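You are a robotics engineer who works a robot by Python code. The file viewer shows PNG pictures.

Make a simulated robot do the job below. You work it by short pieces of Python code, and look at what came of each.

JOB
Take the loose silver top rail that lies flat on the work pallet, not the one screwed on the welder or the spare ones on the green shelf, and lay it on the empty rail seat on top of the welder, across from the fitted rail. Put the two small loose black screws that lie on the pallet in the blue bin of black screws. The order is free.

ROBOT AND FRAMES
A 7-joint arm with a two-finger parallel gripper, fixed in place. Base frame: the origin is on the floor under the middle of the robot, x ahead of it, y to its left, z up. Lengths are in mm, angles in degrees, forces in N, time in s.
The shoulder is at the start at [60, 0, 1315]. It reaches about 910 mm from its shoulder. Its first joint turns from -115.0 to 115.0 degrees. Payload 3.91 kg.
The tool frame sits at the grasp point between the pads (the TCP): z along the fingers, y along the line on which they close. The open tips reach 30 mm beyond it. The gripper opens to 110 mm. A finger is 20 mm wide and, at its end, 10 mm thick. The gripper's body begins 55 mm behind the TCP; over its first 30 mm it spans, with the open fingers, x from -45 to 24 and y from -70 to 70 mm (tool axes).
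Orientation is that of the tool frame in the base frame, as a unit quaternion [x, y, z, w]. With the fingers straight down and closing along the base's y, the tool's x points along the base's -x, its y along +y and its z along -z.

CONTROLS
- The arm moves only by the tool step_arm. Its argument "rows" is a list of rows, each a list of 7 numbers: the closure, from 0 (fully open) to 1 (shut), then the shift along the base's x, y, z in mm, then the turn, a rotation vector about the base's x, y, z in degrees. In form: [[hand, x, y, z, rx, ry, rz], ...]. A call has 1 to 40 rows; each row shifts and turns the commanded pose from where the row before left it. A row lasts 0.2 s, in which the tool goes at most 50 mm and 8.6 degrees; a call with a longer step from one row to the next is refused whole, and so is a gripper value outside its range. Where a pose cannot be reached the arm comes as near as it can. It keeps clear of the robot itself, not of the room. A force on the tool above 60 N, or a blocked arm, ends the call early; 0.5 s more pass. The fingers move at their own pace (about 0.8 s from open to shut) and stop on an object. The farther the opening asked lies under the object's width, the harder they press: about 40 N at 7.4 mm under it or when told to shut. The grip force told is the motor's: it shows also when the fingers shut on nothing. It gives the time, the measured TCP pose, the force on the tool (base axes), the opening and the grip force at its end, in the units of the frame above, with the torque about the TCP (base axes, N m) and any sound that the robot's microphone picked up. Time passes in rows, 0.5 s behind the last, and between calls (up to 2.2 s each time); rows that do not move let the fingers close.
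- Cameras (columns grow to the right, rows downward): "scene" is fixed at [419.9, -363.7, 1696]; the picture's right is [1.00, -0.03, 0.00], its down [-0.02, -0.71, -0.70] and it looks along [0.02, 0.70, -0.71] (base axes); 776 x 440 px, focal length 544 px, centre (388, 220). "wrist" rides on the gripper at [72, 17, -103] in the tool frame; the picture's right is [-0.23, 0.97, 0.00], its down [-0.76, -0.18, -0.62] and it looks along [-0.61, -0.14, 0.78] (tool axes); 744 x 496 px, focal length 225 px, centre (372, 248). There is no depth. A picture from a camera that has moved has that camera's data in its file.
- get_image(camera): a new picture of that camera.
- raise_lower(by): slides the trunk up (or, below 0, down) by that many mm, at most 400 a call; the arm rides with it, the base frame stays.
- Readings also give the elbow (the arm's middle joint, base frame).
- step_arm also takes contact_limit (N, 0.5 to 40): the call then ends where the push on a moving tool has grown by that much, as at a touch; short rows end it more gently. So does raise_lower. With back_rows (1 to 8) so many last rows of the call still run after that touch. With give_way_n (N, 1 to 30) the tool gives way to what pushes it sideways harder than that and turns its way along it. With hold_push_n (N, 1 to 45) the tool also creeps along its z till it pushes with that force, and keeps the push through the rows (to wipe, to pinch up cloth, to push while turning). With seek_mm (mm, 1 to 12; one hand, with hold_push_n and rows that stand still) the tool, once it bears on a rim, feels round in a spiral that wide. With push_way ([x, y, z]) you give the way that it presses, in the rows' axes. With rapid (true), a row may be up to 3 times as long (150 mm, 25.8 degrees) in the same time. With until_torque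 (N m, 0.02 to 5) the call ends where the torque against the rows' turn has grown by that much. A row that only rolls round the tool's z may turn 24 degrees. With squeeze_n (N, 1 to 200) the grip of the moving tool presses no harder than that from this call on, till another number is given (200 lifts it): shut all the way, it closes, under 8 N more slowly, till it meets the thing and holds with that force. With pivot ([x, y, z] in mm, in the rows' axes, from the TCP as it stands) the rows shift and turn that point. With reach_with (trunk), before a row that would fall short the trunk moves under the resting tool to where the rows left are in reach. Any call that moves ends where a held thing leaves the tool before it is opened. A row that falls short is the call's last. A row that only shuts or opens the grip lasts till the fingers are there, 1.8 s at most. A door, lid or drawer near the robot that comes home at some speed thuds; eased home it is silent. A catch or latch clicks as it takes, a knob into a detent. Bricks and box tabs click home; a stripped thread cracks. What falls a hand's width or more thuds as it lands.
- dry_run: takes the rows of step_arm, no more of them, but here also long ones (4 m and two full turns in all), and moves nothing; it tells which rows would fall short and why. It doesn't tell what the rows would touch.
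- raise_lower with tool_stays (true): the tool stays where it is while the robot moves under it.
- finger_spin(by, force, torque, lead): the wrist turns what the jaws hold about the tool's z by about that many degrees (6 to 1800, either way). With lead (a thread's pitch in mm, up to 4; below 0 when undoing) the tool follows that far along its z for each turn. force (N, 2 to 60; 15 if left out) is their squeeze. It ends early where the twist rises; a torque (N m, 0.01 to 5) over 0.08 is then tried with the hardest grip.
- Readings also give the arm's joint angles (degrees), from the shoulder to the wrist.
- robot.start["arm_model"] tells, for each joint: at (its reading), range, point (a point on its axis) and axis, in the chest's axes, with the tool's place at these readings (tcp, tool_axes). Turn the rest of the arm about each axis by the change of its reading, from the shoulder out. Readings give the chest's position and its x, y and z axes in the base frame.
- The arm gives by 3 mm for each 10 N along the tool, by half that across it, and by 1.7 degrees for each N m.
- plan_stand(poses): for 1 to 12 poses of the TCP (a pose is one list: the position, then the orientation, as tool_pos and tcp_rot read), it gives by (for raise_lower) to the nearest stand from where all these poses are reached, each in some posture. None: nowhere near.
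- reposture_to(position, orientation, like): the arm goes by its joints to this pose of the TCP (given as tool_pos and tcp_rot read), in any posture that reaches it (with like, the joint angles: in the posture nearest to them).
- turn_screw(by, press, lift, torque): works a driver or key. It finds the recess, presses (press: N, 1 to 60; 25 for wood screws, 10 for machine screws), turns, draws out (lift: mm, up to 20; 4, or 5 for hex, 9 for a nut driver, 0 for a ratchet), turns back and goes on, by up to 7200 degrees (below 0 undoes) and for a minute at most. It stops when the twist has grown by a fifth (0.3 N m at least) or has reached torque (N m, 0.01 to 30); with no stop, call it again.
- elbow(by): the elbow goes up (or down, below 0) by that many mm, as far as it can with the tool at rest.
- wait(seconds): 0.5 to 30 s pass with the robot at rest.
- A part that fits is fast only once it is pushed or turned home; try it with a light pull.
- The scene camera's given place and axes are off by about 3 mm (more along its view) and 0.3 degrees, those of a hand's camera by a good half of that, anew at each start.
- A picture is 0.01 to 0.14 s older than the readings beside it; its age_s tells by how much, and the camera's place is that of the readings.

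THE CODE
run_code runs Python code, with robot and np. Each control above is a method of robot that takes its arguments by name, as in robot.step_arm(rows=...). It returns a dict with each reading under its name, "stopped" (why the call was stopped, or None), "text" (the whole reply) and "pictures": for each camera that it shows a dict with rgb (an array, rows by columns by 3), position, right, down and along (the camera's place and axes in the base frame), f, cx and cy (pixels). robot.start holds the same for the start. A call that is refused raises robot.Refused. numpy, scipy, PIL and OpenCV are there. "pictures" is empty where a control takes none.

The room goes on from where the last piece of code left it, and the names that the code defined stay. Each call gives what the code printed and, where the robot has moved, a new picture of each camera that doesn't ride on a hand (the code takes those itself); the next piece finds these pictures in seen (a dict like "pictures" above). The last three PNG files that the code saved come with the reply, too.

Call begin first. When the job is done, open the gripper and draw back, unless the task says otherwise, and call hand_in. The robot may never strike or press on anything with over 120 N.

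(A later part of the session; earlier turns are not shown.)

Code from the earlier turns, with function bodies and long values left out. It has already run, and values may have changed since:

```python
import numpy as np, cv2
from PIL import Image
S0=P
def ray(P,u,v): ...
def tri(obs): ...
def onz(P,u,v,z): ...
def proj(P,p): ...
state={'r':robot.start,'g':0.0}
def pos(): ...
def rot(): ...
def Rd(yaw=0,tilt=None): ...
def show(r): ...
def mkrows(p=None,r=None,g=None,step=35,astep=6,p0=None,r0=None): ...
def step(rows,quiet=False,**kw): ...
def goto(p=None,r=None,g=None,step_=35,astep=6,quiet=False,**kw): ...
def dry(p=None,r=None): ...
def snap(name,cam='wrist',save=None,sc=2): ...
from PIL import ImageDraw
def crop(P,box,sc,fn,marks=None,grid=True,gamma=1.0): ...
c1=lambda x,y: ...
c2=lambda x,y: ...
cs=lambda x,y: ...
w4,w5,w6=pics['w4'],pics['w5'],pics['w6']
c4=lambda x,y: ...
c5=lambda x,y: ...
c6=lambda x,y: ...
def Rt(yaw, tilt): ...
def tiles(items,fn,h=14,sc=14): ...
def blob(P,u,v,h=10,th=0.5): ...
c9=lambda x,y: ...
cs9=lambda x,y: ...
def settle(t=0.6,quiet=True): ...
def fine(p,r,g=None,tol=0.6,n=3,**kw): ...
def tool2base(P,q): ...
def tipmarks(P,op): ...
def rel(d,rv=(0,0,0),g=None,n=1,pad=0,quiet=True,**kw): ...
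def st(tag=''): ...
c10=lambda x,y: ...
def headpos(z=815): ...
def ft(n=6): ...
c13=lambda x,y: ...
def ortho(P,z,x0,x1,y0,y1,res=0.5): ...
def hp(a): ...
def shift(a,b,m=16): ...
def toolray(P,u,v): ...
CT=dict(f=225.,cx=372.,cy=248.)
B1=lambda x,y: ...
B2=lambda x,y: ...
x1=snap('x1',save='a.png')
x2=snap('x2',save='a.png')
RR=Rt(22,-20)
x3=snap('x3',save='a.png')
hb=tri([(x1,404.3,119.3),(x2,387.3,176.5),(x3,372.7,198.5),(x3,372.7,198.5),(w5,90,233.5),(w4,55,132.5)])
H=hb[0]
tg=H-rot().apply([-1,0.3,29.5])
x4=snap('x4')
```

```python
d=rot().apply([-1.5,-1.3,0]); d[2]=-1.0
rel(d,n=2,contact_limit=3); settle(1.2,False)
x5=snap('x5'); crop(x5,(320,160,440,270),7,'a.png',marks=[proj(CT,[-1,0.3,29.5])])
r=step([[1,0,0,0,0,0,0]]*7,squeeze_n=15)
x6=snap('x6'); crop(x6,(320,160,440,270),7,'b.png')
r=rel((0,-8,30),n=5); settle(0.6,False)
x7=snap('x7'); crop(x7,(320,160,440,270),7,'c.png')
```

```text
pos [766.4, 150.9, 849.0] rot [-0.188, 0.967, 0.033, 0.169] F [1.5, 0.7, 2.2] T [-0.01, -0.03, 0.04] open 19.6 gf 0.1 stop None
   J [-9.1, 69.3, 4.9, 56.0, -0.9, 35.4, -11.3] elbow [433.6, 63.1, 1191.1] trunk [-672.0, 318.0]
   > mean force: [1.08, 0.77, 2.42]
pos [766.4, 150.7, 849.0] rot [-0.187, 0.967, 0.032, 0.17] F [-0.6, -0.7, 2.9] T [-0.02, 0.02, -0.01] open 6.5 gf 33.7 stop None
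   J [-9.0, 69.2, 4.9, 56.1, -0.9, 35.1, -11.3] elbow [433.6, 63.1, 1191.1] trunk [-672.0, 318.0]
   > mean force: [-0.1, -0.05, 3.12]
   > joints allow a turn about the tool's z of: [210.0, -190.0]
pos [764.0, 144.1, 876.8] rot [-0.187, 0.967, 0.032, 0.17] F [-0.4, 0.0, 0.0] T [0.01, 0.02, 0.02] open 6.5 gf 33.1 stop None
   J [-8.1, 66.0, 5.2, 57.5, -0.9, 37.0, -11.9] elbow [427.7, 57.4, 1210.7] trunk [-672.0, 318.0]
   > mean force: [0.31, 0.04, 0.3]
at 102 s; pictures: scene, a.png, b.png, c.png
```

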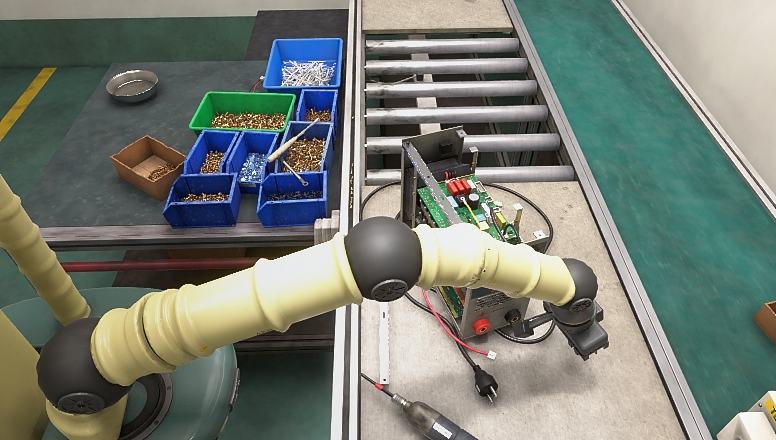

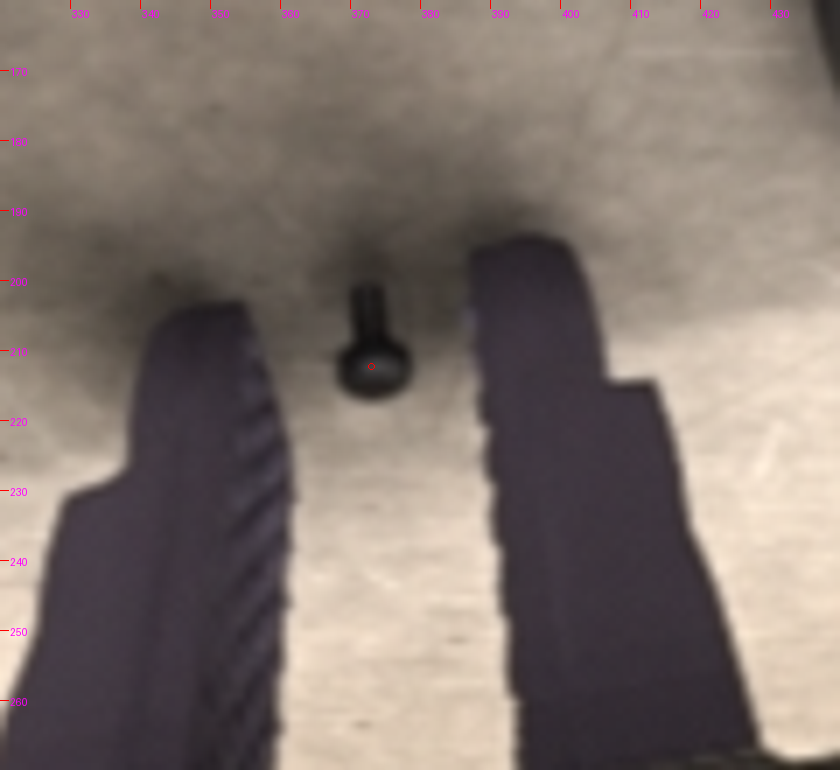

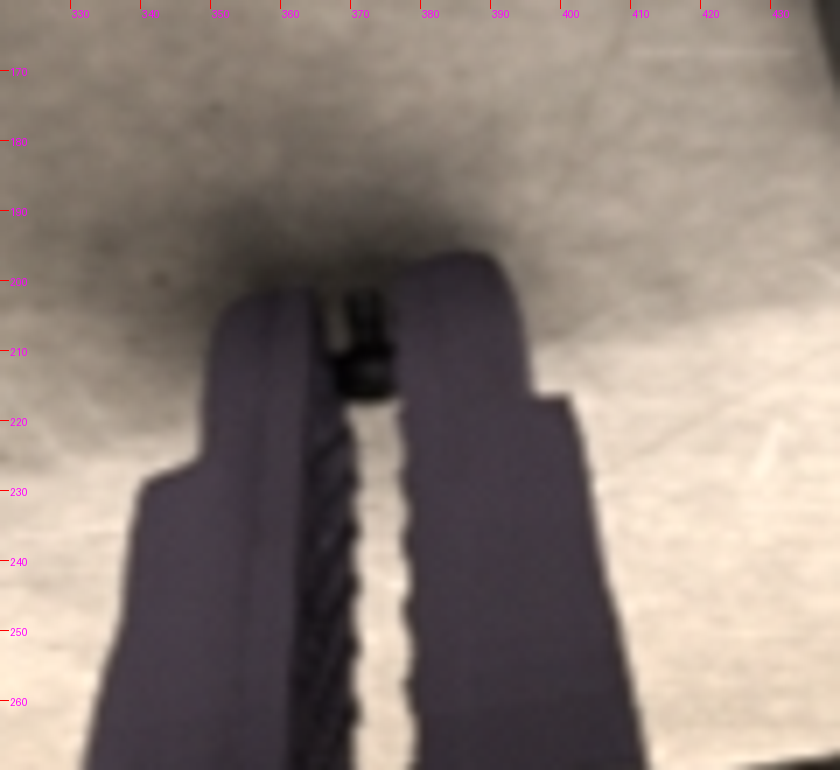

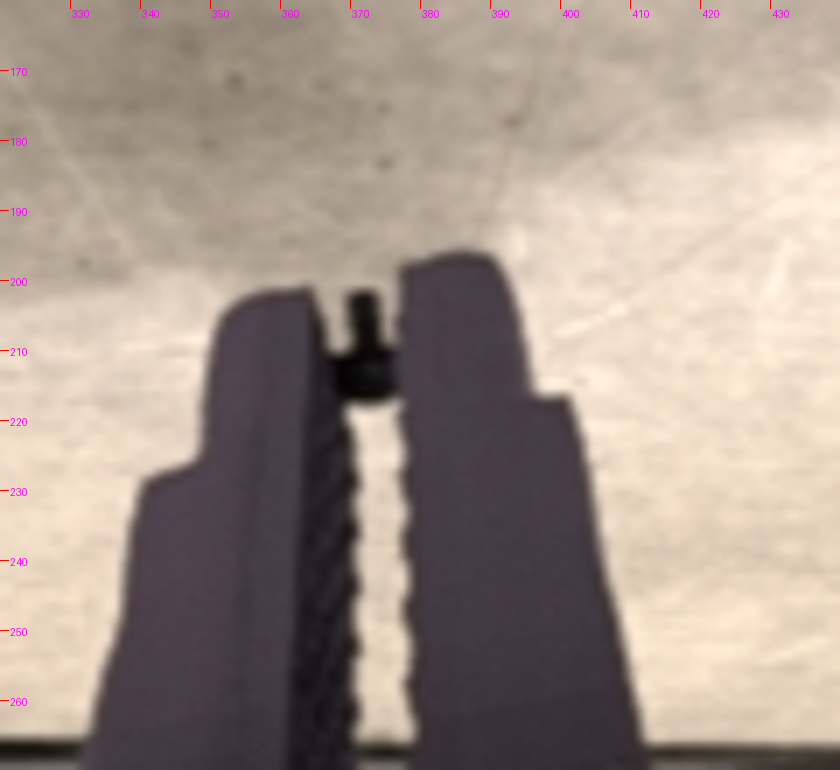

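```python
sA=seen['scene']
goto([755,100,960],None,step_=15,quiet=True)
goto([660,60,1140],Rt(22,-10),quiet=True)
goto([400,250,1140],Rd(60),quiet=True)
goto([203,590,1100],Rd(90),quiet=True); settle(0.6,False)
sB=snap('sB',cam='scene')
def cmp(A,B,box,sc,fn):
    a=A['rgb'].astype(float).mean(2); b=B['rgb'].astype(float).mean(2); b*=np.median(a)/np.median(b)
    im=np.clip(np.stack([a,b,b],-1),0,255).astype(np.uint8)
    Image.fromarray(im).crop(box).resize(((box[2]-box[0])*sc,(box[3]-box[1])*sc),Image.BICUBIC).save(fn)
cmp(S0,sB,(340,110,620,440),4,'a.png')
```

```text
pos [204.0, 589.5, 1103.0] rot [-0.705, 0.709, 0.002, 0.002] F [0.2, -0.7, 0.5] T [-0.01, -0.01, 0.01] open 6.5 gf 32.9 stop None
   J [-63.3, 45.6, 28.2, 60.0, -20.1, 78.4, -1.8] elbow [175.1, 277.7, 1333.0] trunk [-672.0, 318.0]
   > mean force: [-0.04, -0.14, 0.1]
at 112 s; pictures: scene, a.png
```

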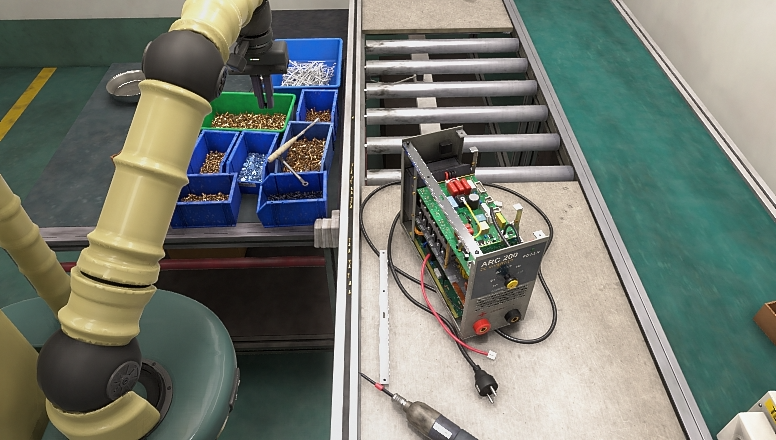

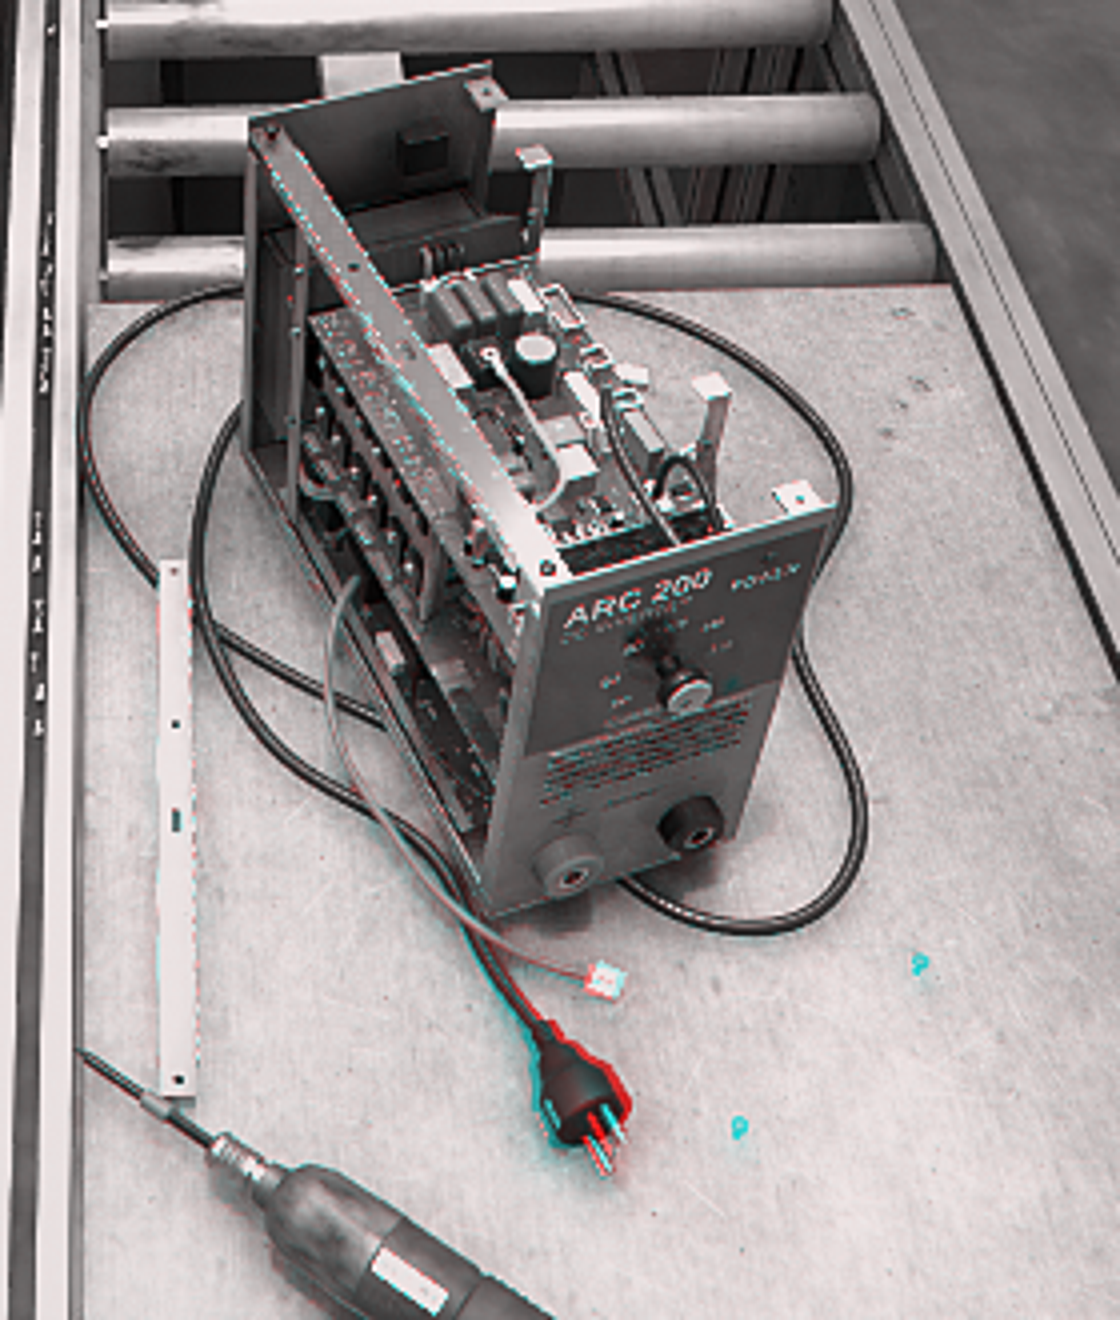

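```python
goto([203,592,890],Rd(90),quiet=True); settle(1,False)
b6=snap('b6'); crop(b6,(280,110,480,290),5,'a.png',gamma=0.7)
r=goto([201,592,840],Rd(90),step_=5,contact_limit=3); settle(0.6,False)
b7=snap('b7'); crop(b7,(280,110,480,290),5,'b.png',gamma=0.7)
if not r['stopped'] and state['r']['opening']>4:
    g=1-18/110
    step([[g,0,0,0,0,0,0]]*4); settle(1,False)
    b8=snap('b8'); crop(b8,(280,110,480,290),5,'c.png',gamma=0.7)
```

```text
pos [205.4, 595.4, 888.0] rot [0.709, -0.705, -0.001, 0.0] F [-0.3, -0.1, -0.2] T [0.02, 0.0, 0.02] open 6.5 gf 33.5 stop None
   J [-64.3, 59.5, 23.0, 72.4, -24.9, 52.7, 1.9] elbow [199.7, 321.4, 1252.1] trunk [-672.0, 318.0]
   > mean force: [-0.07, -0.07, -0.33]
pos [200.0, 590.7, 840.5] rot [0.709, -0.705, -0.001, 0.0] F [0.0, 0.6, -0.2] T [-0.03, 0.01, -0.03] open 6.5 gf 32.7 stop None
   J [-65.4, 63.4, 21.5, 73.4, -26.0, 47.8, 3.3] elbow [198.5, 334.1, 1227.6] trunk [-672.0, 318.0]
   > joints allow a turn about the tool's z of: [220.0, -200.0]
pos [200.2, 590.6, 840.6] rot [0.709, -0.705, -0.001, 0.0] F [0.3, 0.2, 0.1] T [0.0, -0.01, 0.06] open 6.5 gf 33.1 stop None
   J [-65.4, 63.4, 21.5, 73.4, -26.0, 47.8, 3.3] elbow [198.5, 334.1, 1227.6] trunk [-672.0, 318.0]
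   > mean force: [-0.34, -0.19, -0.31]
pos [200.2, 591.0, 840.3] rot [0.708, -0.707, 0.002, 0.004] F [0.9, -0.4, 0.2] T [-0.01, -0.02, 0.02] open 18.6 gf 0.0 stop None
   J [-65.5, 63.7, 21.5, 72.7, -25.9, 48.7, 3.1] elbow [197.3, 340.0, 1229.8] trunk [-672.0, 318.0]
   > mean force: [0.42, -0.14, -0.1]
   > joints allow a turn about the tool's z of: [220.0, -200.0]
pos [200.3, 591.0, 840.3] rot [0.708, -0.707, 0.002, 0.004] F [-0.2, 0.1, 0.2] T [0.0, 0.01, -0.01] open 18.6 gf 0.1 stop None
   J [-65.5, 63.7, 21.5, 72.7, -25.9, 48.7, 3.1] elbow [197.3, 340.0, 1229.8] trunk [-672.0, 318.0]
   > mean force: [-0.17, -0.15, 0.13]
at 120 s; pictures: scene, a.png, b.png, c.png
```

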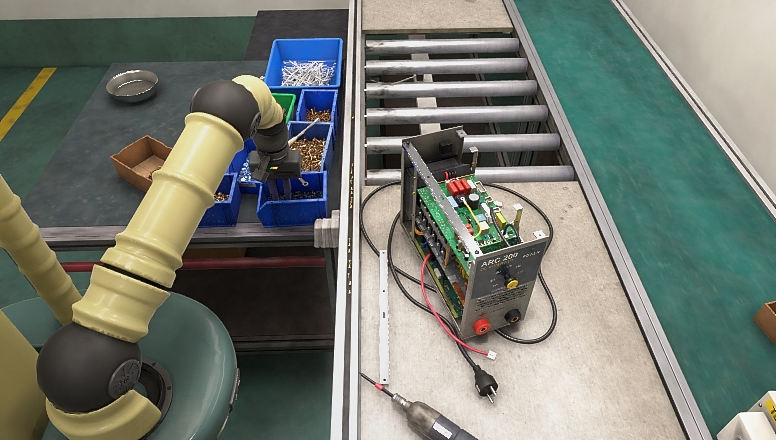

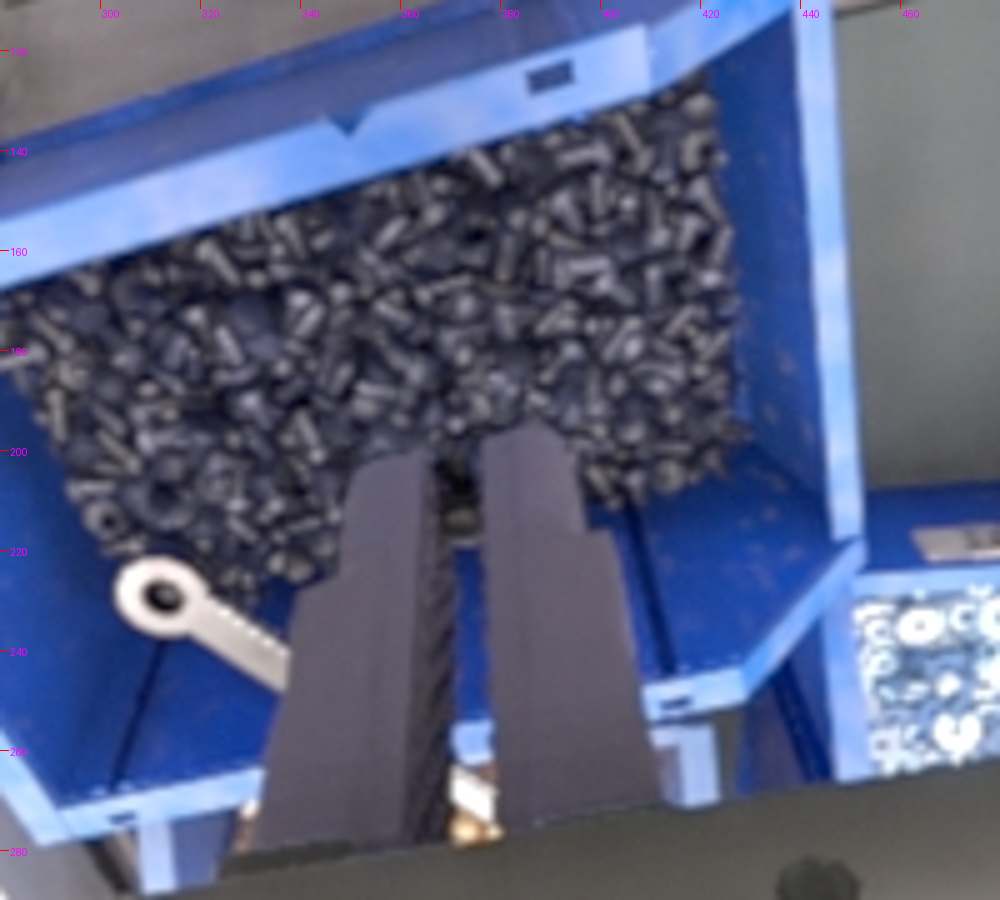

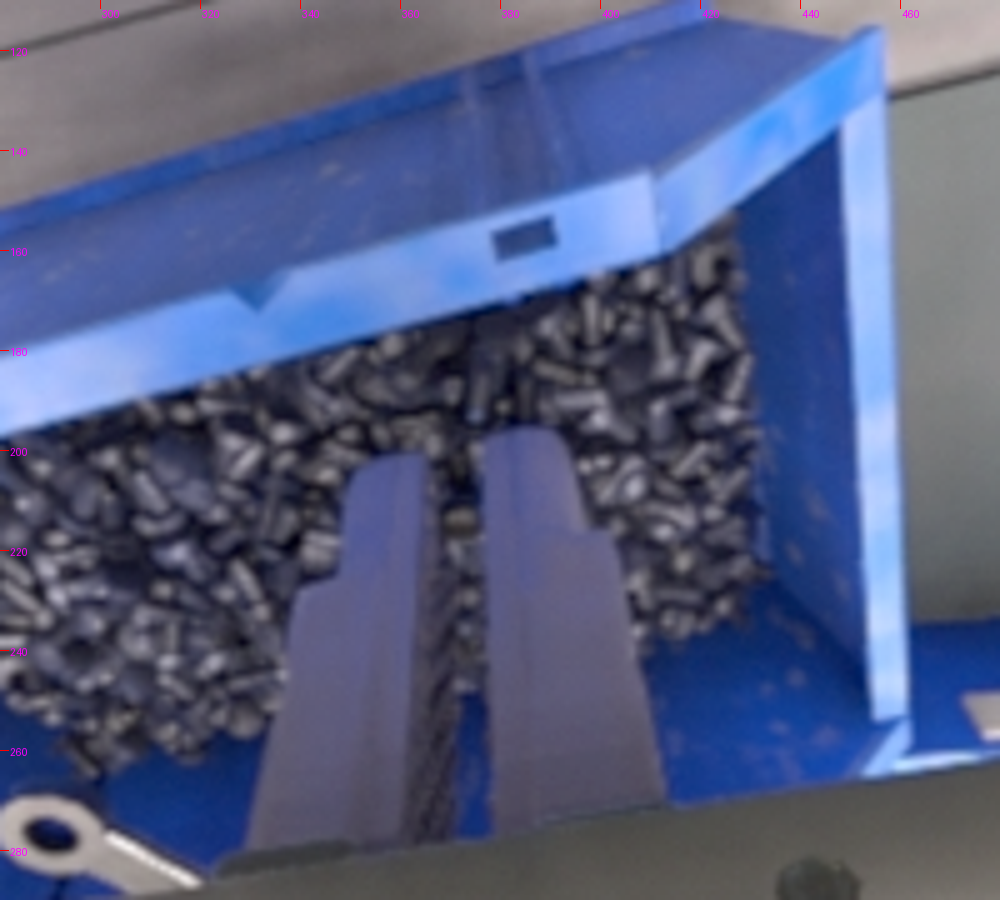

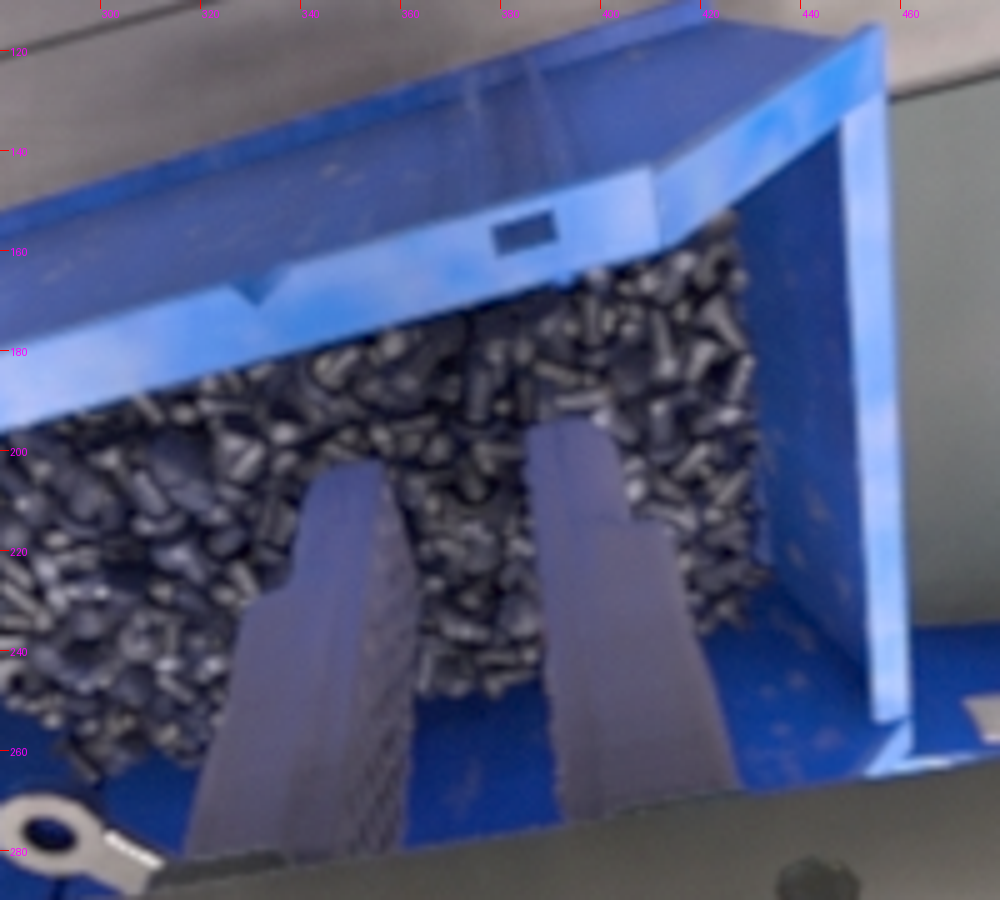

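```python
goto([201,591,960],Rd(90),step_=15,quiet=True); settle(0.5)
b9=snap('b9'); crop(b9,(280,60,480,260),5,'a.png',gamma=0.7)
goto([300,450,1000],Rd(90),g=0.3,quiet=True)
r=robot.raise_lower(by=190); state['r']=r; show(r)
YAW=108.1
print(robot.plan_stand(poses=[[642,372,1078,*Rd(YAW).as_quat()],[642,372,1110,*Rd(YAW).as_quat()],[433,255,846,*Rd(89).as_quat()]])['text'])
goto([640,260,1160],Rd(YAW),quiet=True); settle(1.5,False)
dry([642,372,1078],Rd(YAW))
v1=snap('v1',save='b.png')
```

```text
pos [300.1, 450.2, 1188.7] rot [0.71, -0.704, -0.002, -0.001] F [1.2, 0.5, 0.5] T [0.0, 0.04, 0.01] open 76.8 gf 0.0 stop None
   J [-43.2, 37.5, 27.7, 97.0, -21.4, 50.6, -10.9] elbow [241.1, 192.7, 1563.0] trunk [-862.0, 128.0]
by: None
pos [642.8, 259.5, 1161.4] rot [0.81, -0.587, 0.002, -0.001] F [0.3, 0.3, 0.4] T [0.0, 0.0, 0.01] open 76.8 gf 0.1 stop None
   J [-11.2, 57.8, 29.4, 60.9, -27.0, 67.2, -69.2] elbow [395.8, 84.6, 1454.6] trunk [-862.0, 128.0]
   > mean force: [-0.13, -0.04, -0.06]
every row is in reach
at 134 s; pictures: scene, a.png, b.png
```

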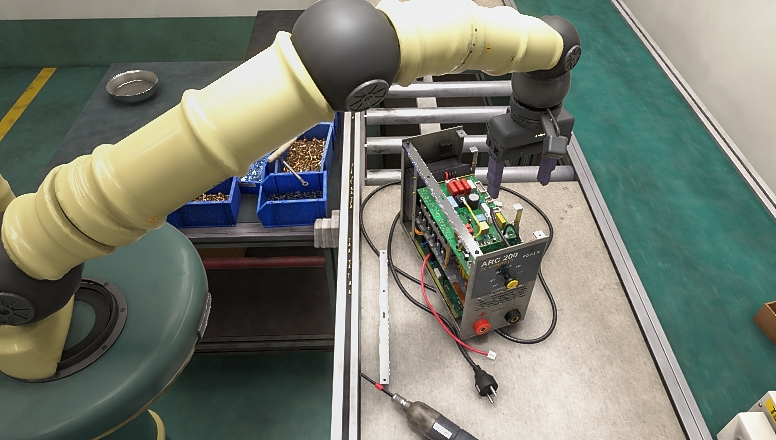

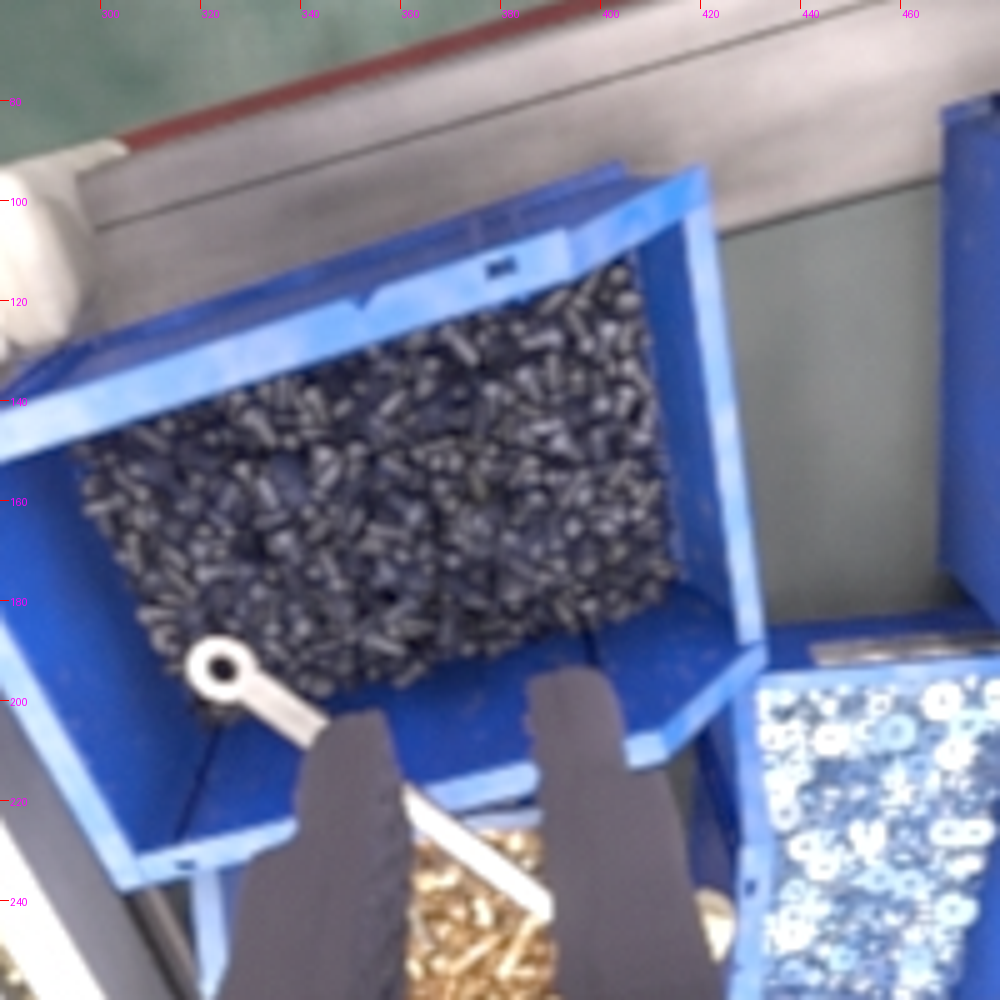

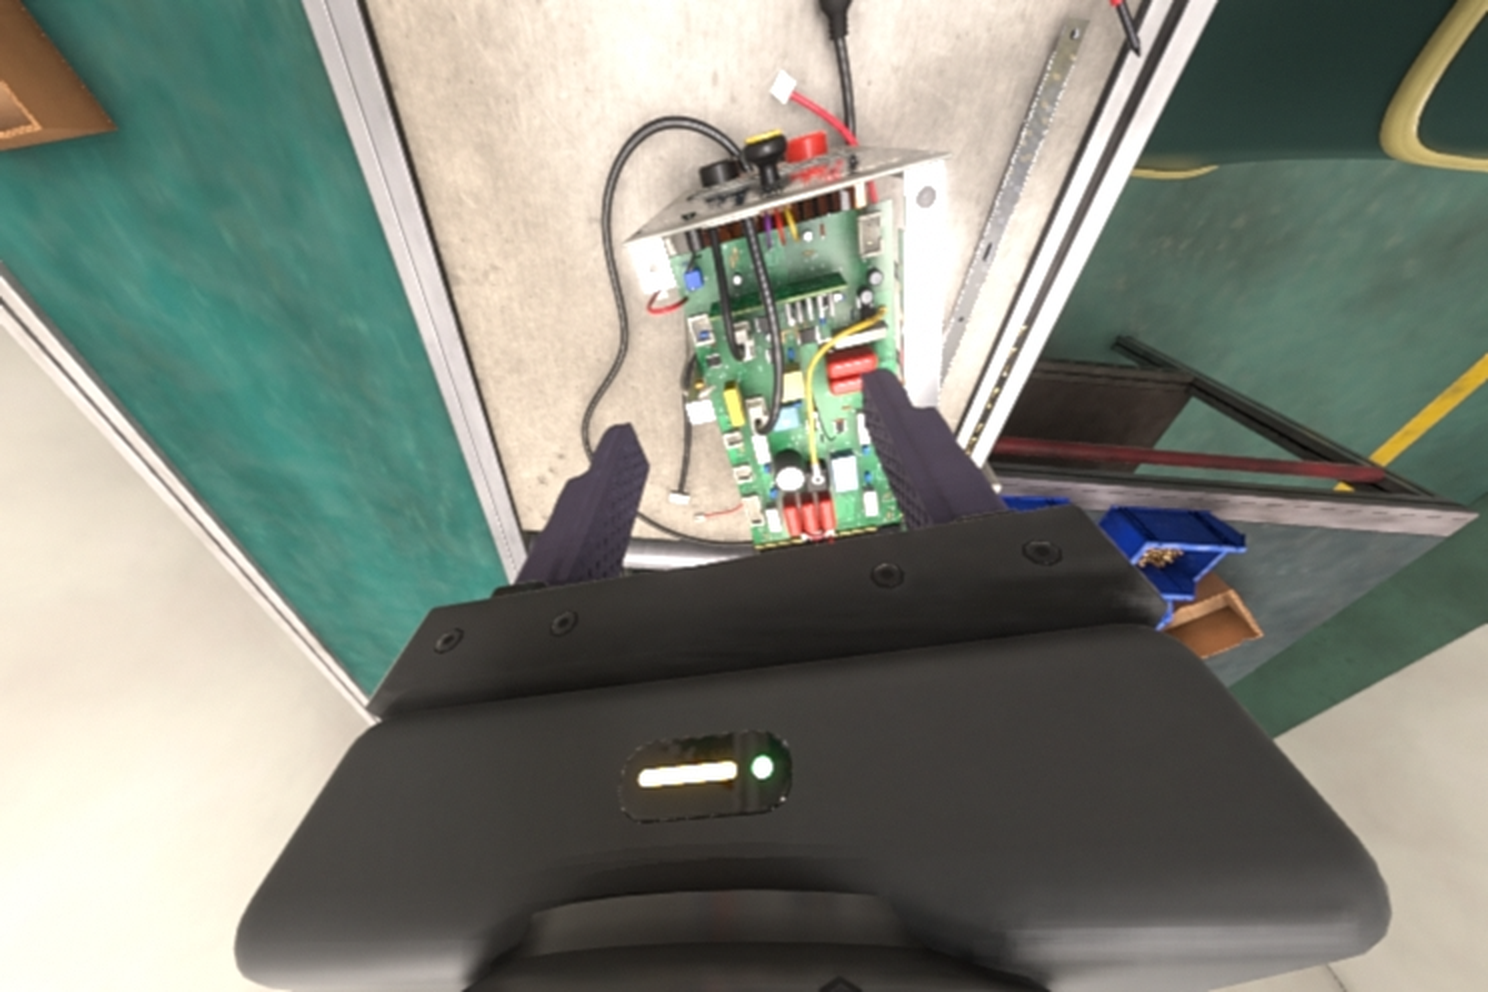

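```python
F0=np.array([687.7,232.7]); av=np.array([np.cos(np.radians(YAW)),np.sin(np.radians(YAW))]); nv=np.array([av[1],-av[0]])
def SP(s,t,z): return np.array([*(F0+s*av+t*nv),z])
def reach(p,r): return 'every row is in reach' in robot.dry_run(rows=mkrows(p,r,step=50,astep=8)[:40])['text']
views=[]
for i,(s,t,z) in enumerate([(-10,0,1112),(50,-5,1112),(100,0,1112),(146,0,1112),(210,-35,1125),(270,-65,1118)]):
    ok=reach(SP(s,t,z),Rd(YAW)); print(s,t,z,ok)
    if not ok: continue
    goto(SP(s,t,z),Rd(YAW),g=0.0,step_=20,quiet=True); settle(2.0); print(pos(),state['r']['joint angles'])
    views.append(snap(f'u{i}'))
def mosaic(Ps,box,sc,fn,c=3):
    w=(box[2]-box[0])*sc;h=(box[3]-box[1])*sc
    W=Image.new('RGB',(w*c,h*((len(Ps)+c-1)//c)))
    for i,P in enumerate(Ps): W.paste(Image.fromarray(P['rgb']).crop(box).resize((w,h),Image.BICUBIC),((i%c)*w,(i//c)*h))
    W.save(fn)
mosaic(views,(240,0,500,290),2,'a.png')
```

```text
-10 0 1112 True
[ 690.5  223.8 1111.2] [-9.5, 67.4, 28.3, 48.5, -27.9, 69.4, -76.3]
50 -5 1112 True
[ 666.7  279.7 1112.1] [-14.7, 67.2, 27.9, 48.6, -27.5, 69.4, -71.4]
100 0 1112 True
[ 655.6  326.1 1112.1] [-20.2, 69.7, 27.5, 42.4, -27.1, 72.4, -68.9]
146 0 1112 True
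[ 642.   372.  1112.4] [-25.5, 72.9, 27.4, 34.4, -26.6, 76.1, -67.2]
210 -35 1125 True
[ 587.6  420.5 1123.8] [-29.8, 68.1, 26.9, 43.5, -26.1, 72.8, -59.2]
270 -65 1118 True
[ 543.9  470.2 1118.5] [-35.5, 67.9, 26.4, 44.9, -25.7, 71.5, -52.9]
at 153 s; pictures: scene, a.png
```

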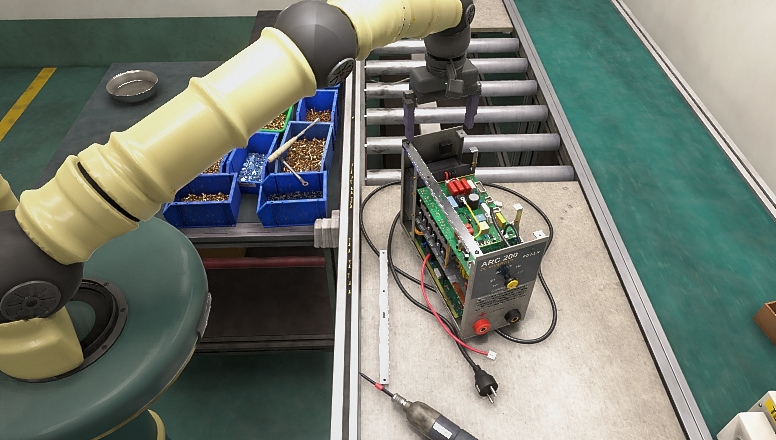

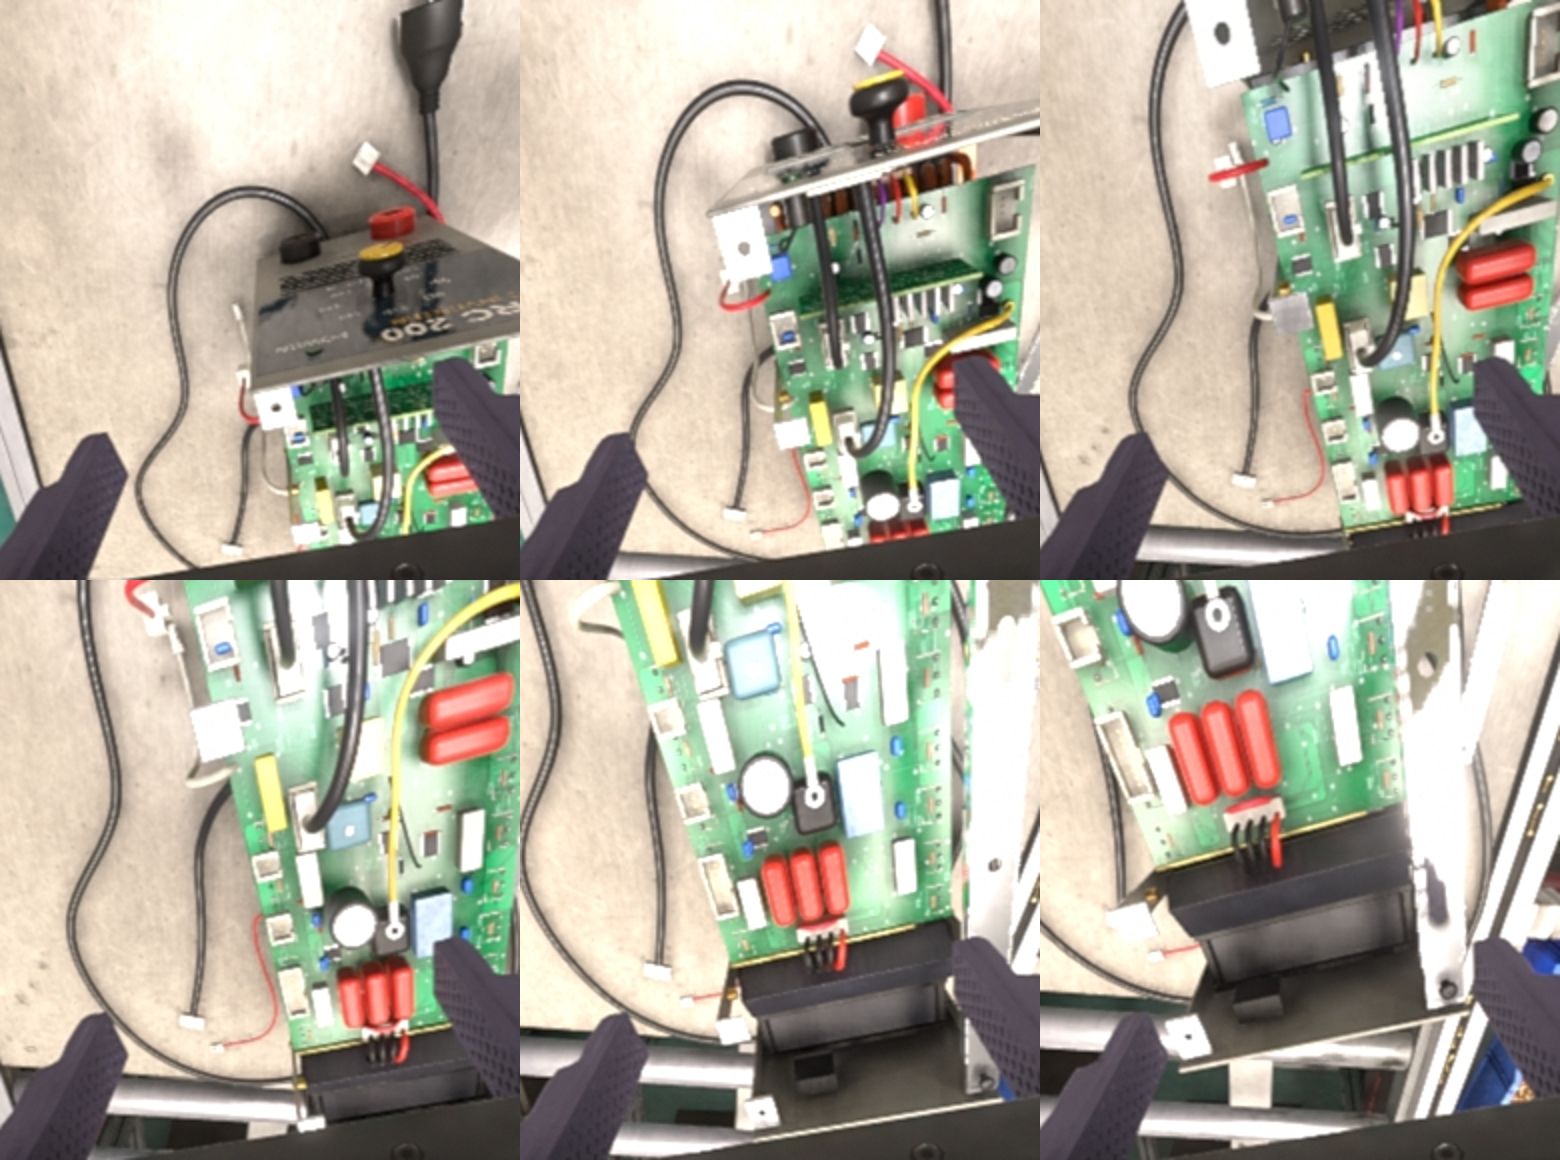

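```python
for i,(s,t,z,y) in enumerate([(275,-65,1125,60),(275,-60,1125,18),(250,-55,1125,-30),(250,-55,1120,-72),(150,-10,1120,-72),(60,-10,1120,-72),(0,0,1115,-72),(10,0,1115,-20),(20,0,1115,18),(20,-50,1120,18)]):
    ok=reach(SP(s,t,z),Rd(y)); 
    if not ok: print('no',s,t,z,y); continue
    goto(SP(s,t,z),Rd(y),g=0.0,step_=25,quiet=True); settle(2.0); print(i,pos(),state['r']['joint angles'])
    views.append(snap(f'q{i}'))
mosaic(views[6:],(200,0,560,290),1,'a.png',c=4)
```

```text
0 [ 541.2  472.8 1123.5] [-37.9, 66.7, 20.0, 44.9, -19.5, 70.5, -7.3]
1 [ 545.2  477.1 1126.4] [-40.7, 67.9, 12.3, 40.6, -11.9, 72.8, 31.0]
2 [ 557.2  452.7 1126. ] [-41.1, 64.8, 3.4, 46.7, -3.2, 68.4, 73.6]
3 [ 559.6  453.6 1118.3] [-44.0, 65.7, -4.9, 46.4, 4.9, 68.0, 112.4]
4 [ 630.   371.  1120.9] [-34.5, 67.5, -4.8, 41.7, 4.8, 70.9, 103.4]
5 [ 658.1  288.4 1121.3] [-26.7, 63.1, -2.5, 51.1, 2.5, 65.8, 96.2]
6 [ 689.6  231.7 1113. ] [-21.1, 65.4, -2.6, 47.5, 2.7, 67.2, 91.2]
7 [ 684.2  242.1 1115.3] [-18.7, 65.1, 6.8, 48.1, -6.8, 67.2, 44.3]
8 [ 681.1  253.  1115.7] [-17.1, 65.7, 13.8, 47.4, -13.3, 68.0, 9.8]
9 [ 635.6  236.1 1119.8] [-14.8, 56.2, 14.8, 68.4, -14.4, 57.0, 13.0]
at 191 s; pictures: scene, a.png
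```

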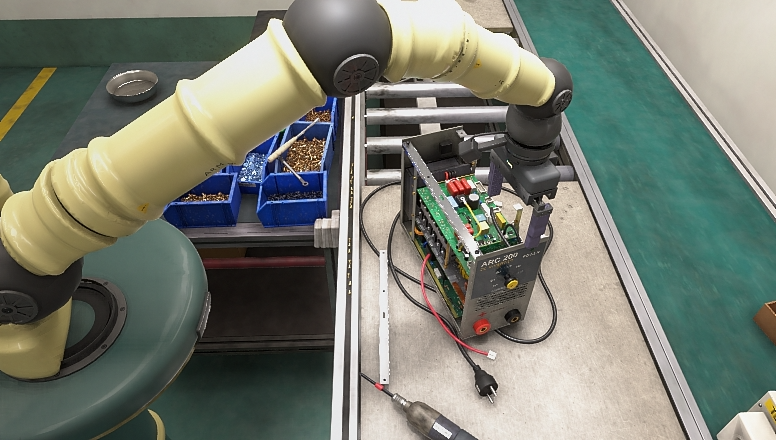

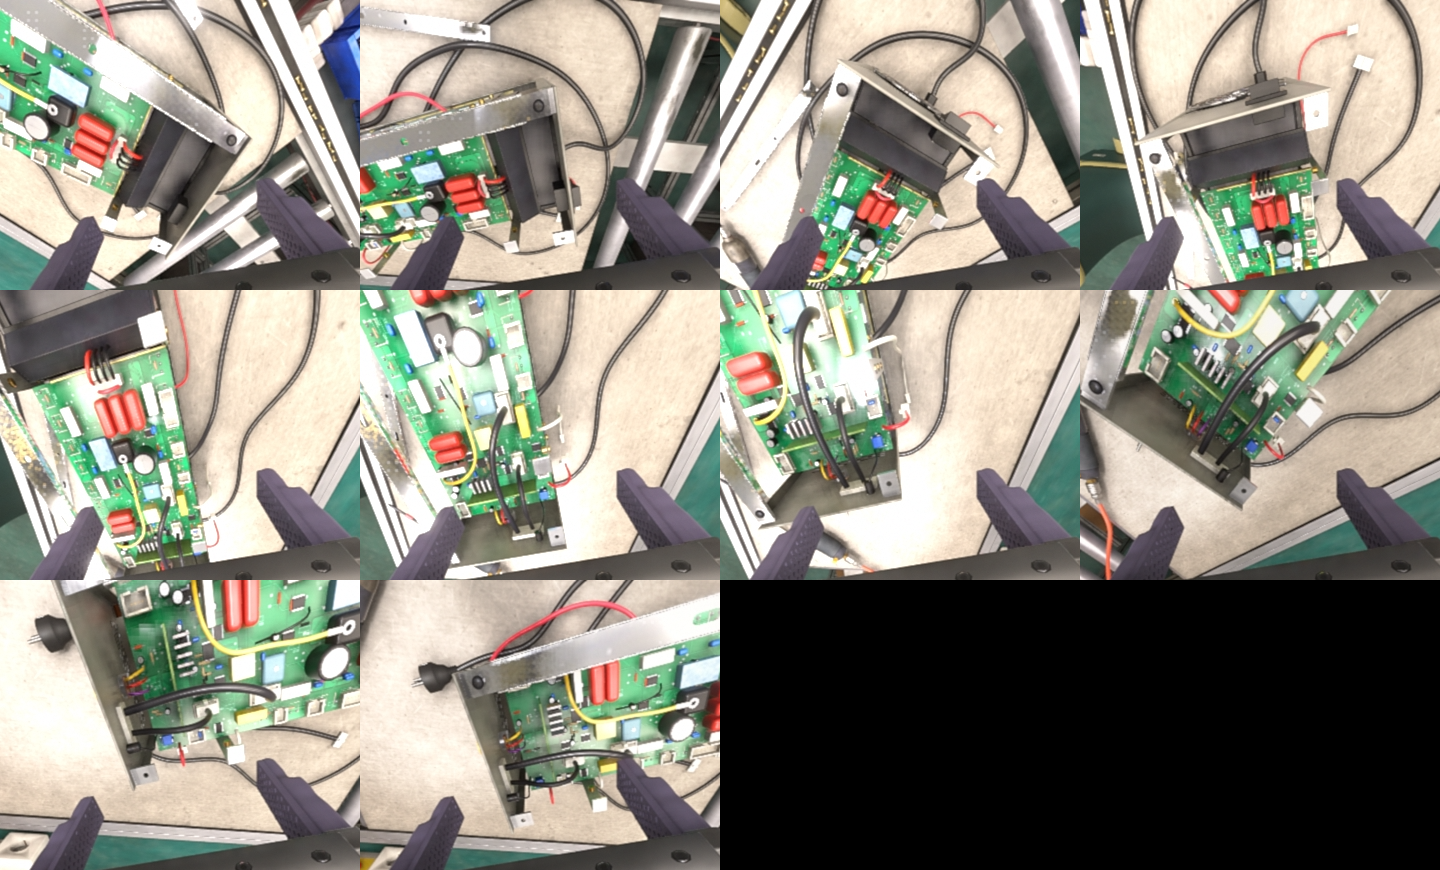

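```python
feat={'F':np.array([687.7,232.7,1051.3]),'B':np.array([596.6,510.9,1051.3])}
def darkspot(P,u,v,rad=5,h=3):
    g=P['rgb'].astype(np.float32).mean(2)
    dog=cv2.GaussianBlur(g,(0,0),1.2)-cv2.medianBlur(g.astype(np.uint8),11).astype(np.float32)
    u0,v0=int(u),int(v); sub=dog[v0-rad:v0+rad+1,u0-rad:u0+rad+1]
    j,i=np.unravel_index(sub.argmin(),sub.shape); u0+=i-rad; v0+=j-rad
    s=g[v0-h:v0+h+1,u0-h:u0+h+1]; bg=np.percentile(s,85); w=np.clip(bg-s-0.25*(bg-s.min()),0,None)
    yy,xx=np.mgrid[v0-h:v0+h+1,u0-h:u0+h+1]+0.5
    return float((xx*w).sum()/w.sum()),float((yy*w).sum()/w.sum())
obs=[];items=[]
for k,p in feat.items():
    for i,P in enumerate(views):
        if (p-P['position'])@P['along']<20: continue
        u,v=proj(P,p)
        if 12<u<730 and 12<v<272:
            uv=darkspot(P,u,v,h=4); obs.append((k,i,uv)); 
def tiles2(obs,fn,h=16,sc=7,c=6,V=None):
    V=views if V is None else V
    S=2*h*sc; W=Image.new('RGB',(c*S,((len(obs)+c-1)//c)*S))
    for n,(k,i,(u,v)) in enumerate(obs):
        u0,v0=int(u)-h,int(v)-h
        im=Image.fromarray(V[i]['rgb']).crop((u0,v0,u0+2*h,v0+2*h)).resize((S,S),Image.BICUBIC); d=ImageDraw.Draw(im)
        x,y=(u-u0)*sc,(v-v0)*sc; d.ellipse([x-2,y-2,x+2,y+2],fill=(255,0,0)); d.text((2,2),f'{n}:{k}{i} {u0},{v0}',fill=(255,0,255))
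        W.paste(im,((n%c)*S,(n//c)*S))
    W.save(fn)
tiles2(obs,'a.png')
for k,i,uv in obs: print(k,i,onz(views[i],*uv,1051.3))
```

```text
F 0 [ 684.   233.3 1051.3]
F 1 [ 683.5  233.7 1051.3]
F 2 [ 684.1  232.7 1051.3]
F 11 [ 688.4  228.9 1051.3]
F 12 [ 688.8  228.7 1051.3]
F 13 [ 688.8  230.3 1051.3]
F 14 [ 688.4  233.  1051.3]
F 15 [ 688.   232.5 1051.3]
B 4 [ 593.   510.6 1051.3]
B 5 [ 591.8  512.  1051.3]
B 6 [ 605.6  512.6 1051.3]
B 7 [ 596.8  512.3 1051.3]
B 8 [ 599.3  509.9 1051.3]
B 9 [ 596.4  506.6 1051.3]
at 191 s; pictures: a.png
```

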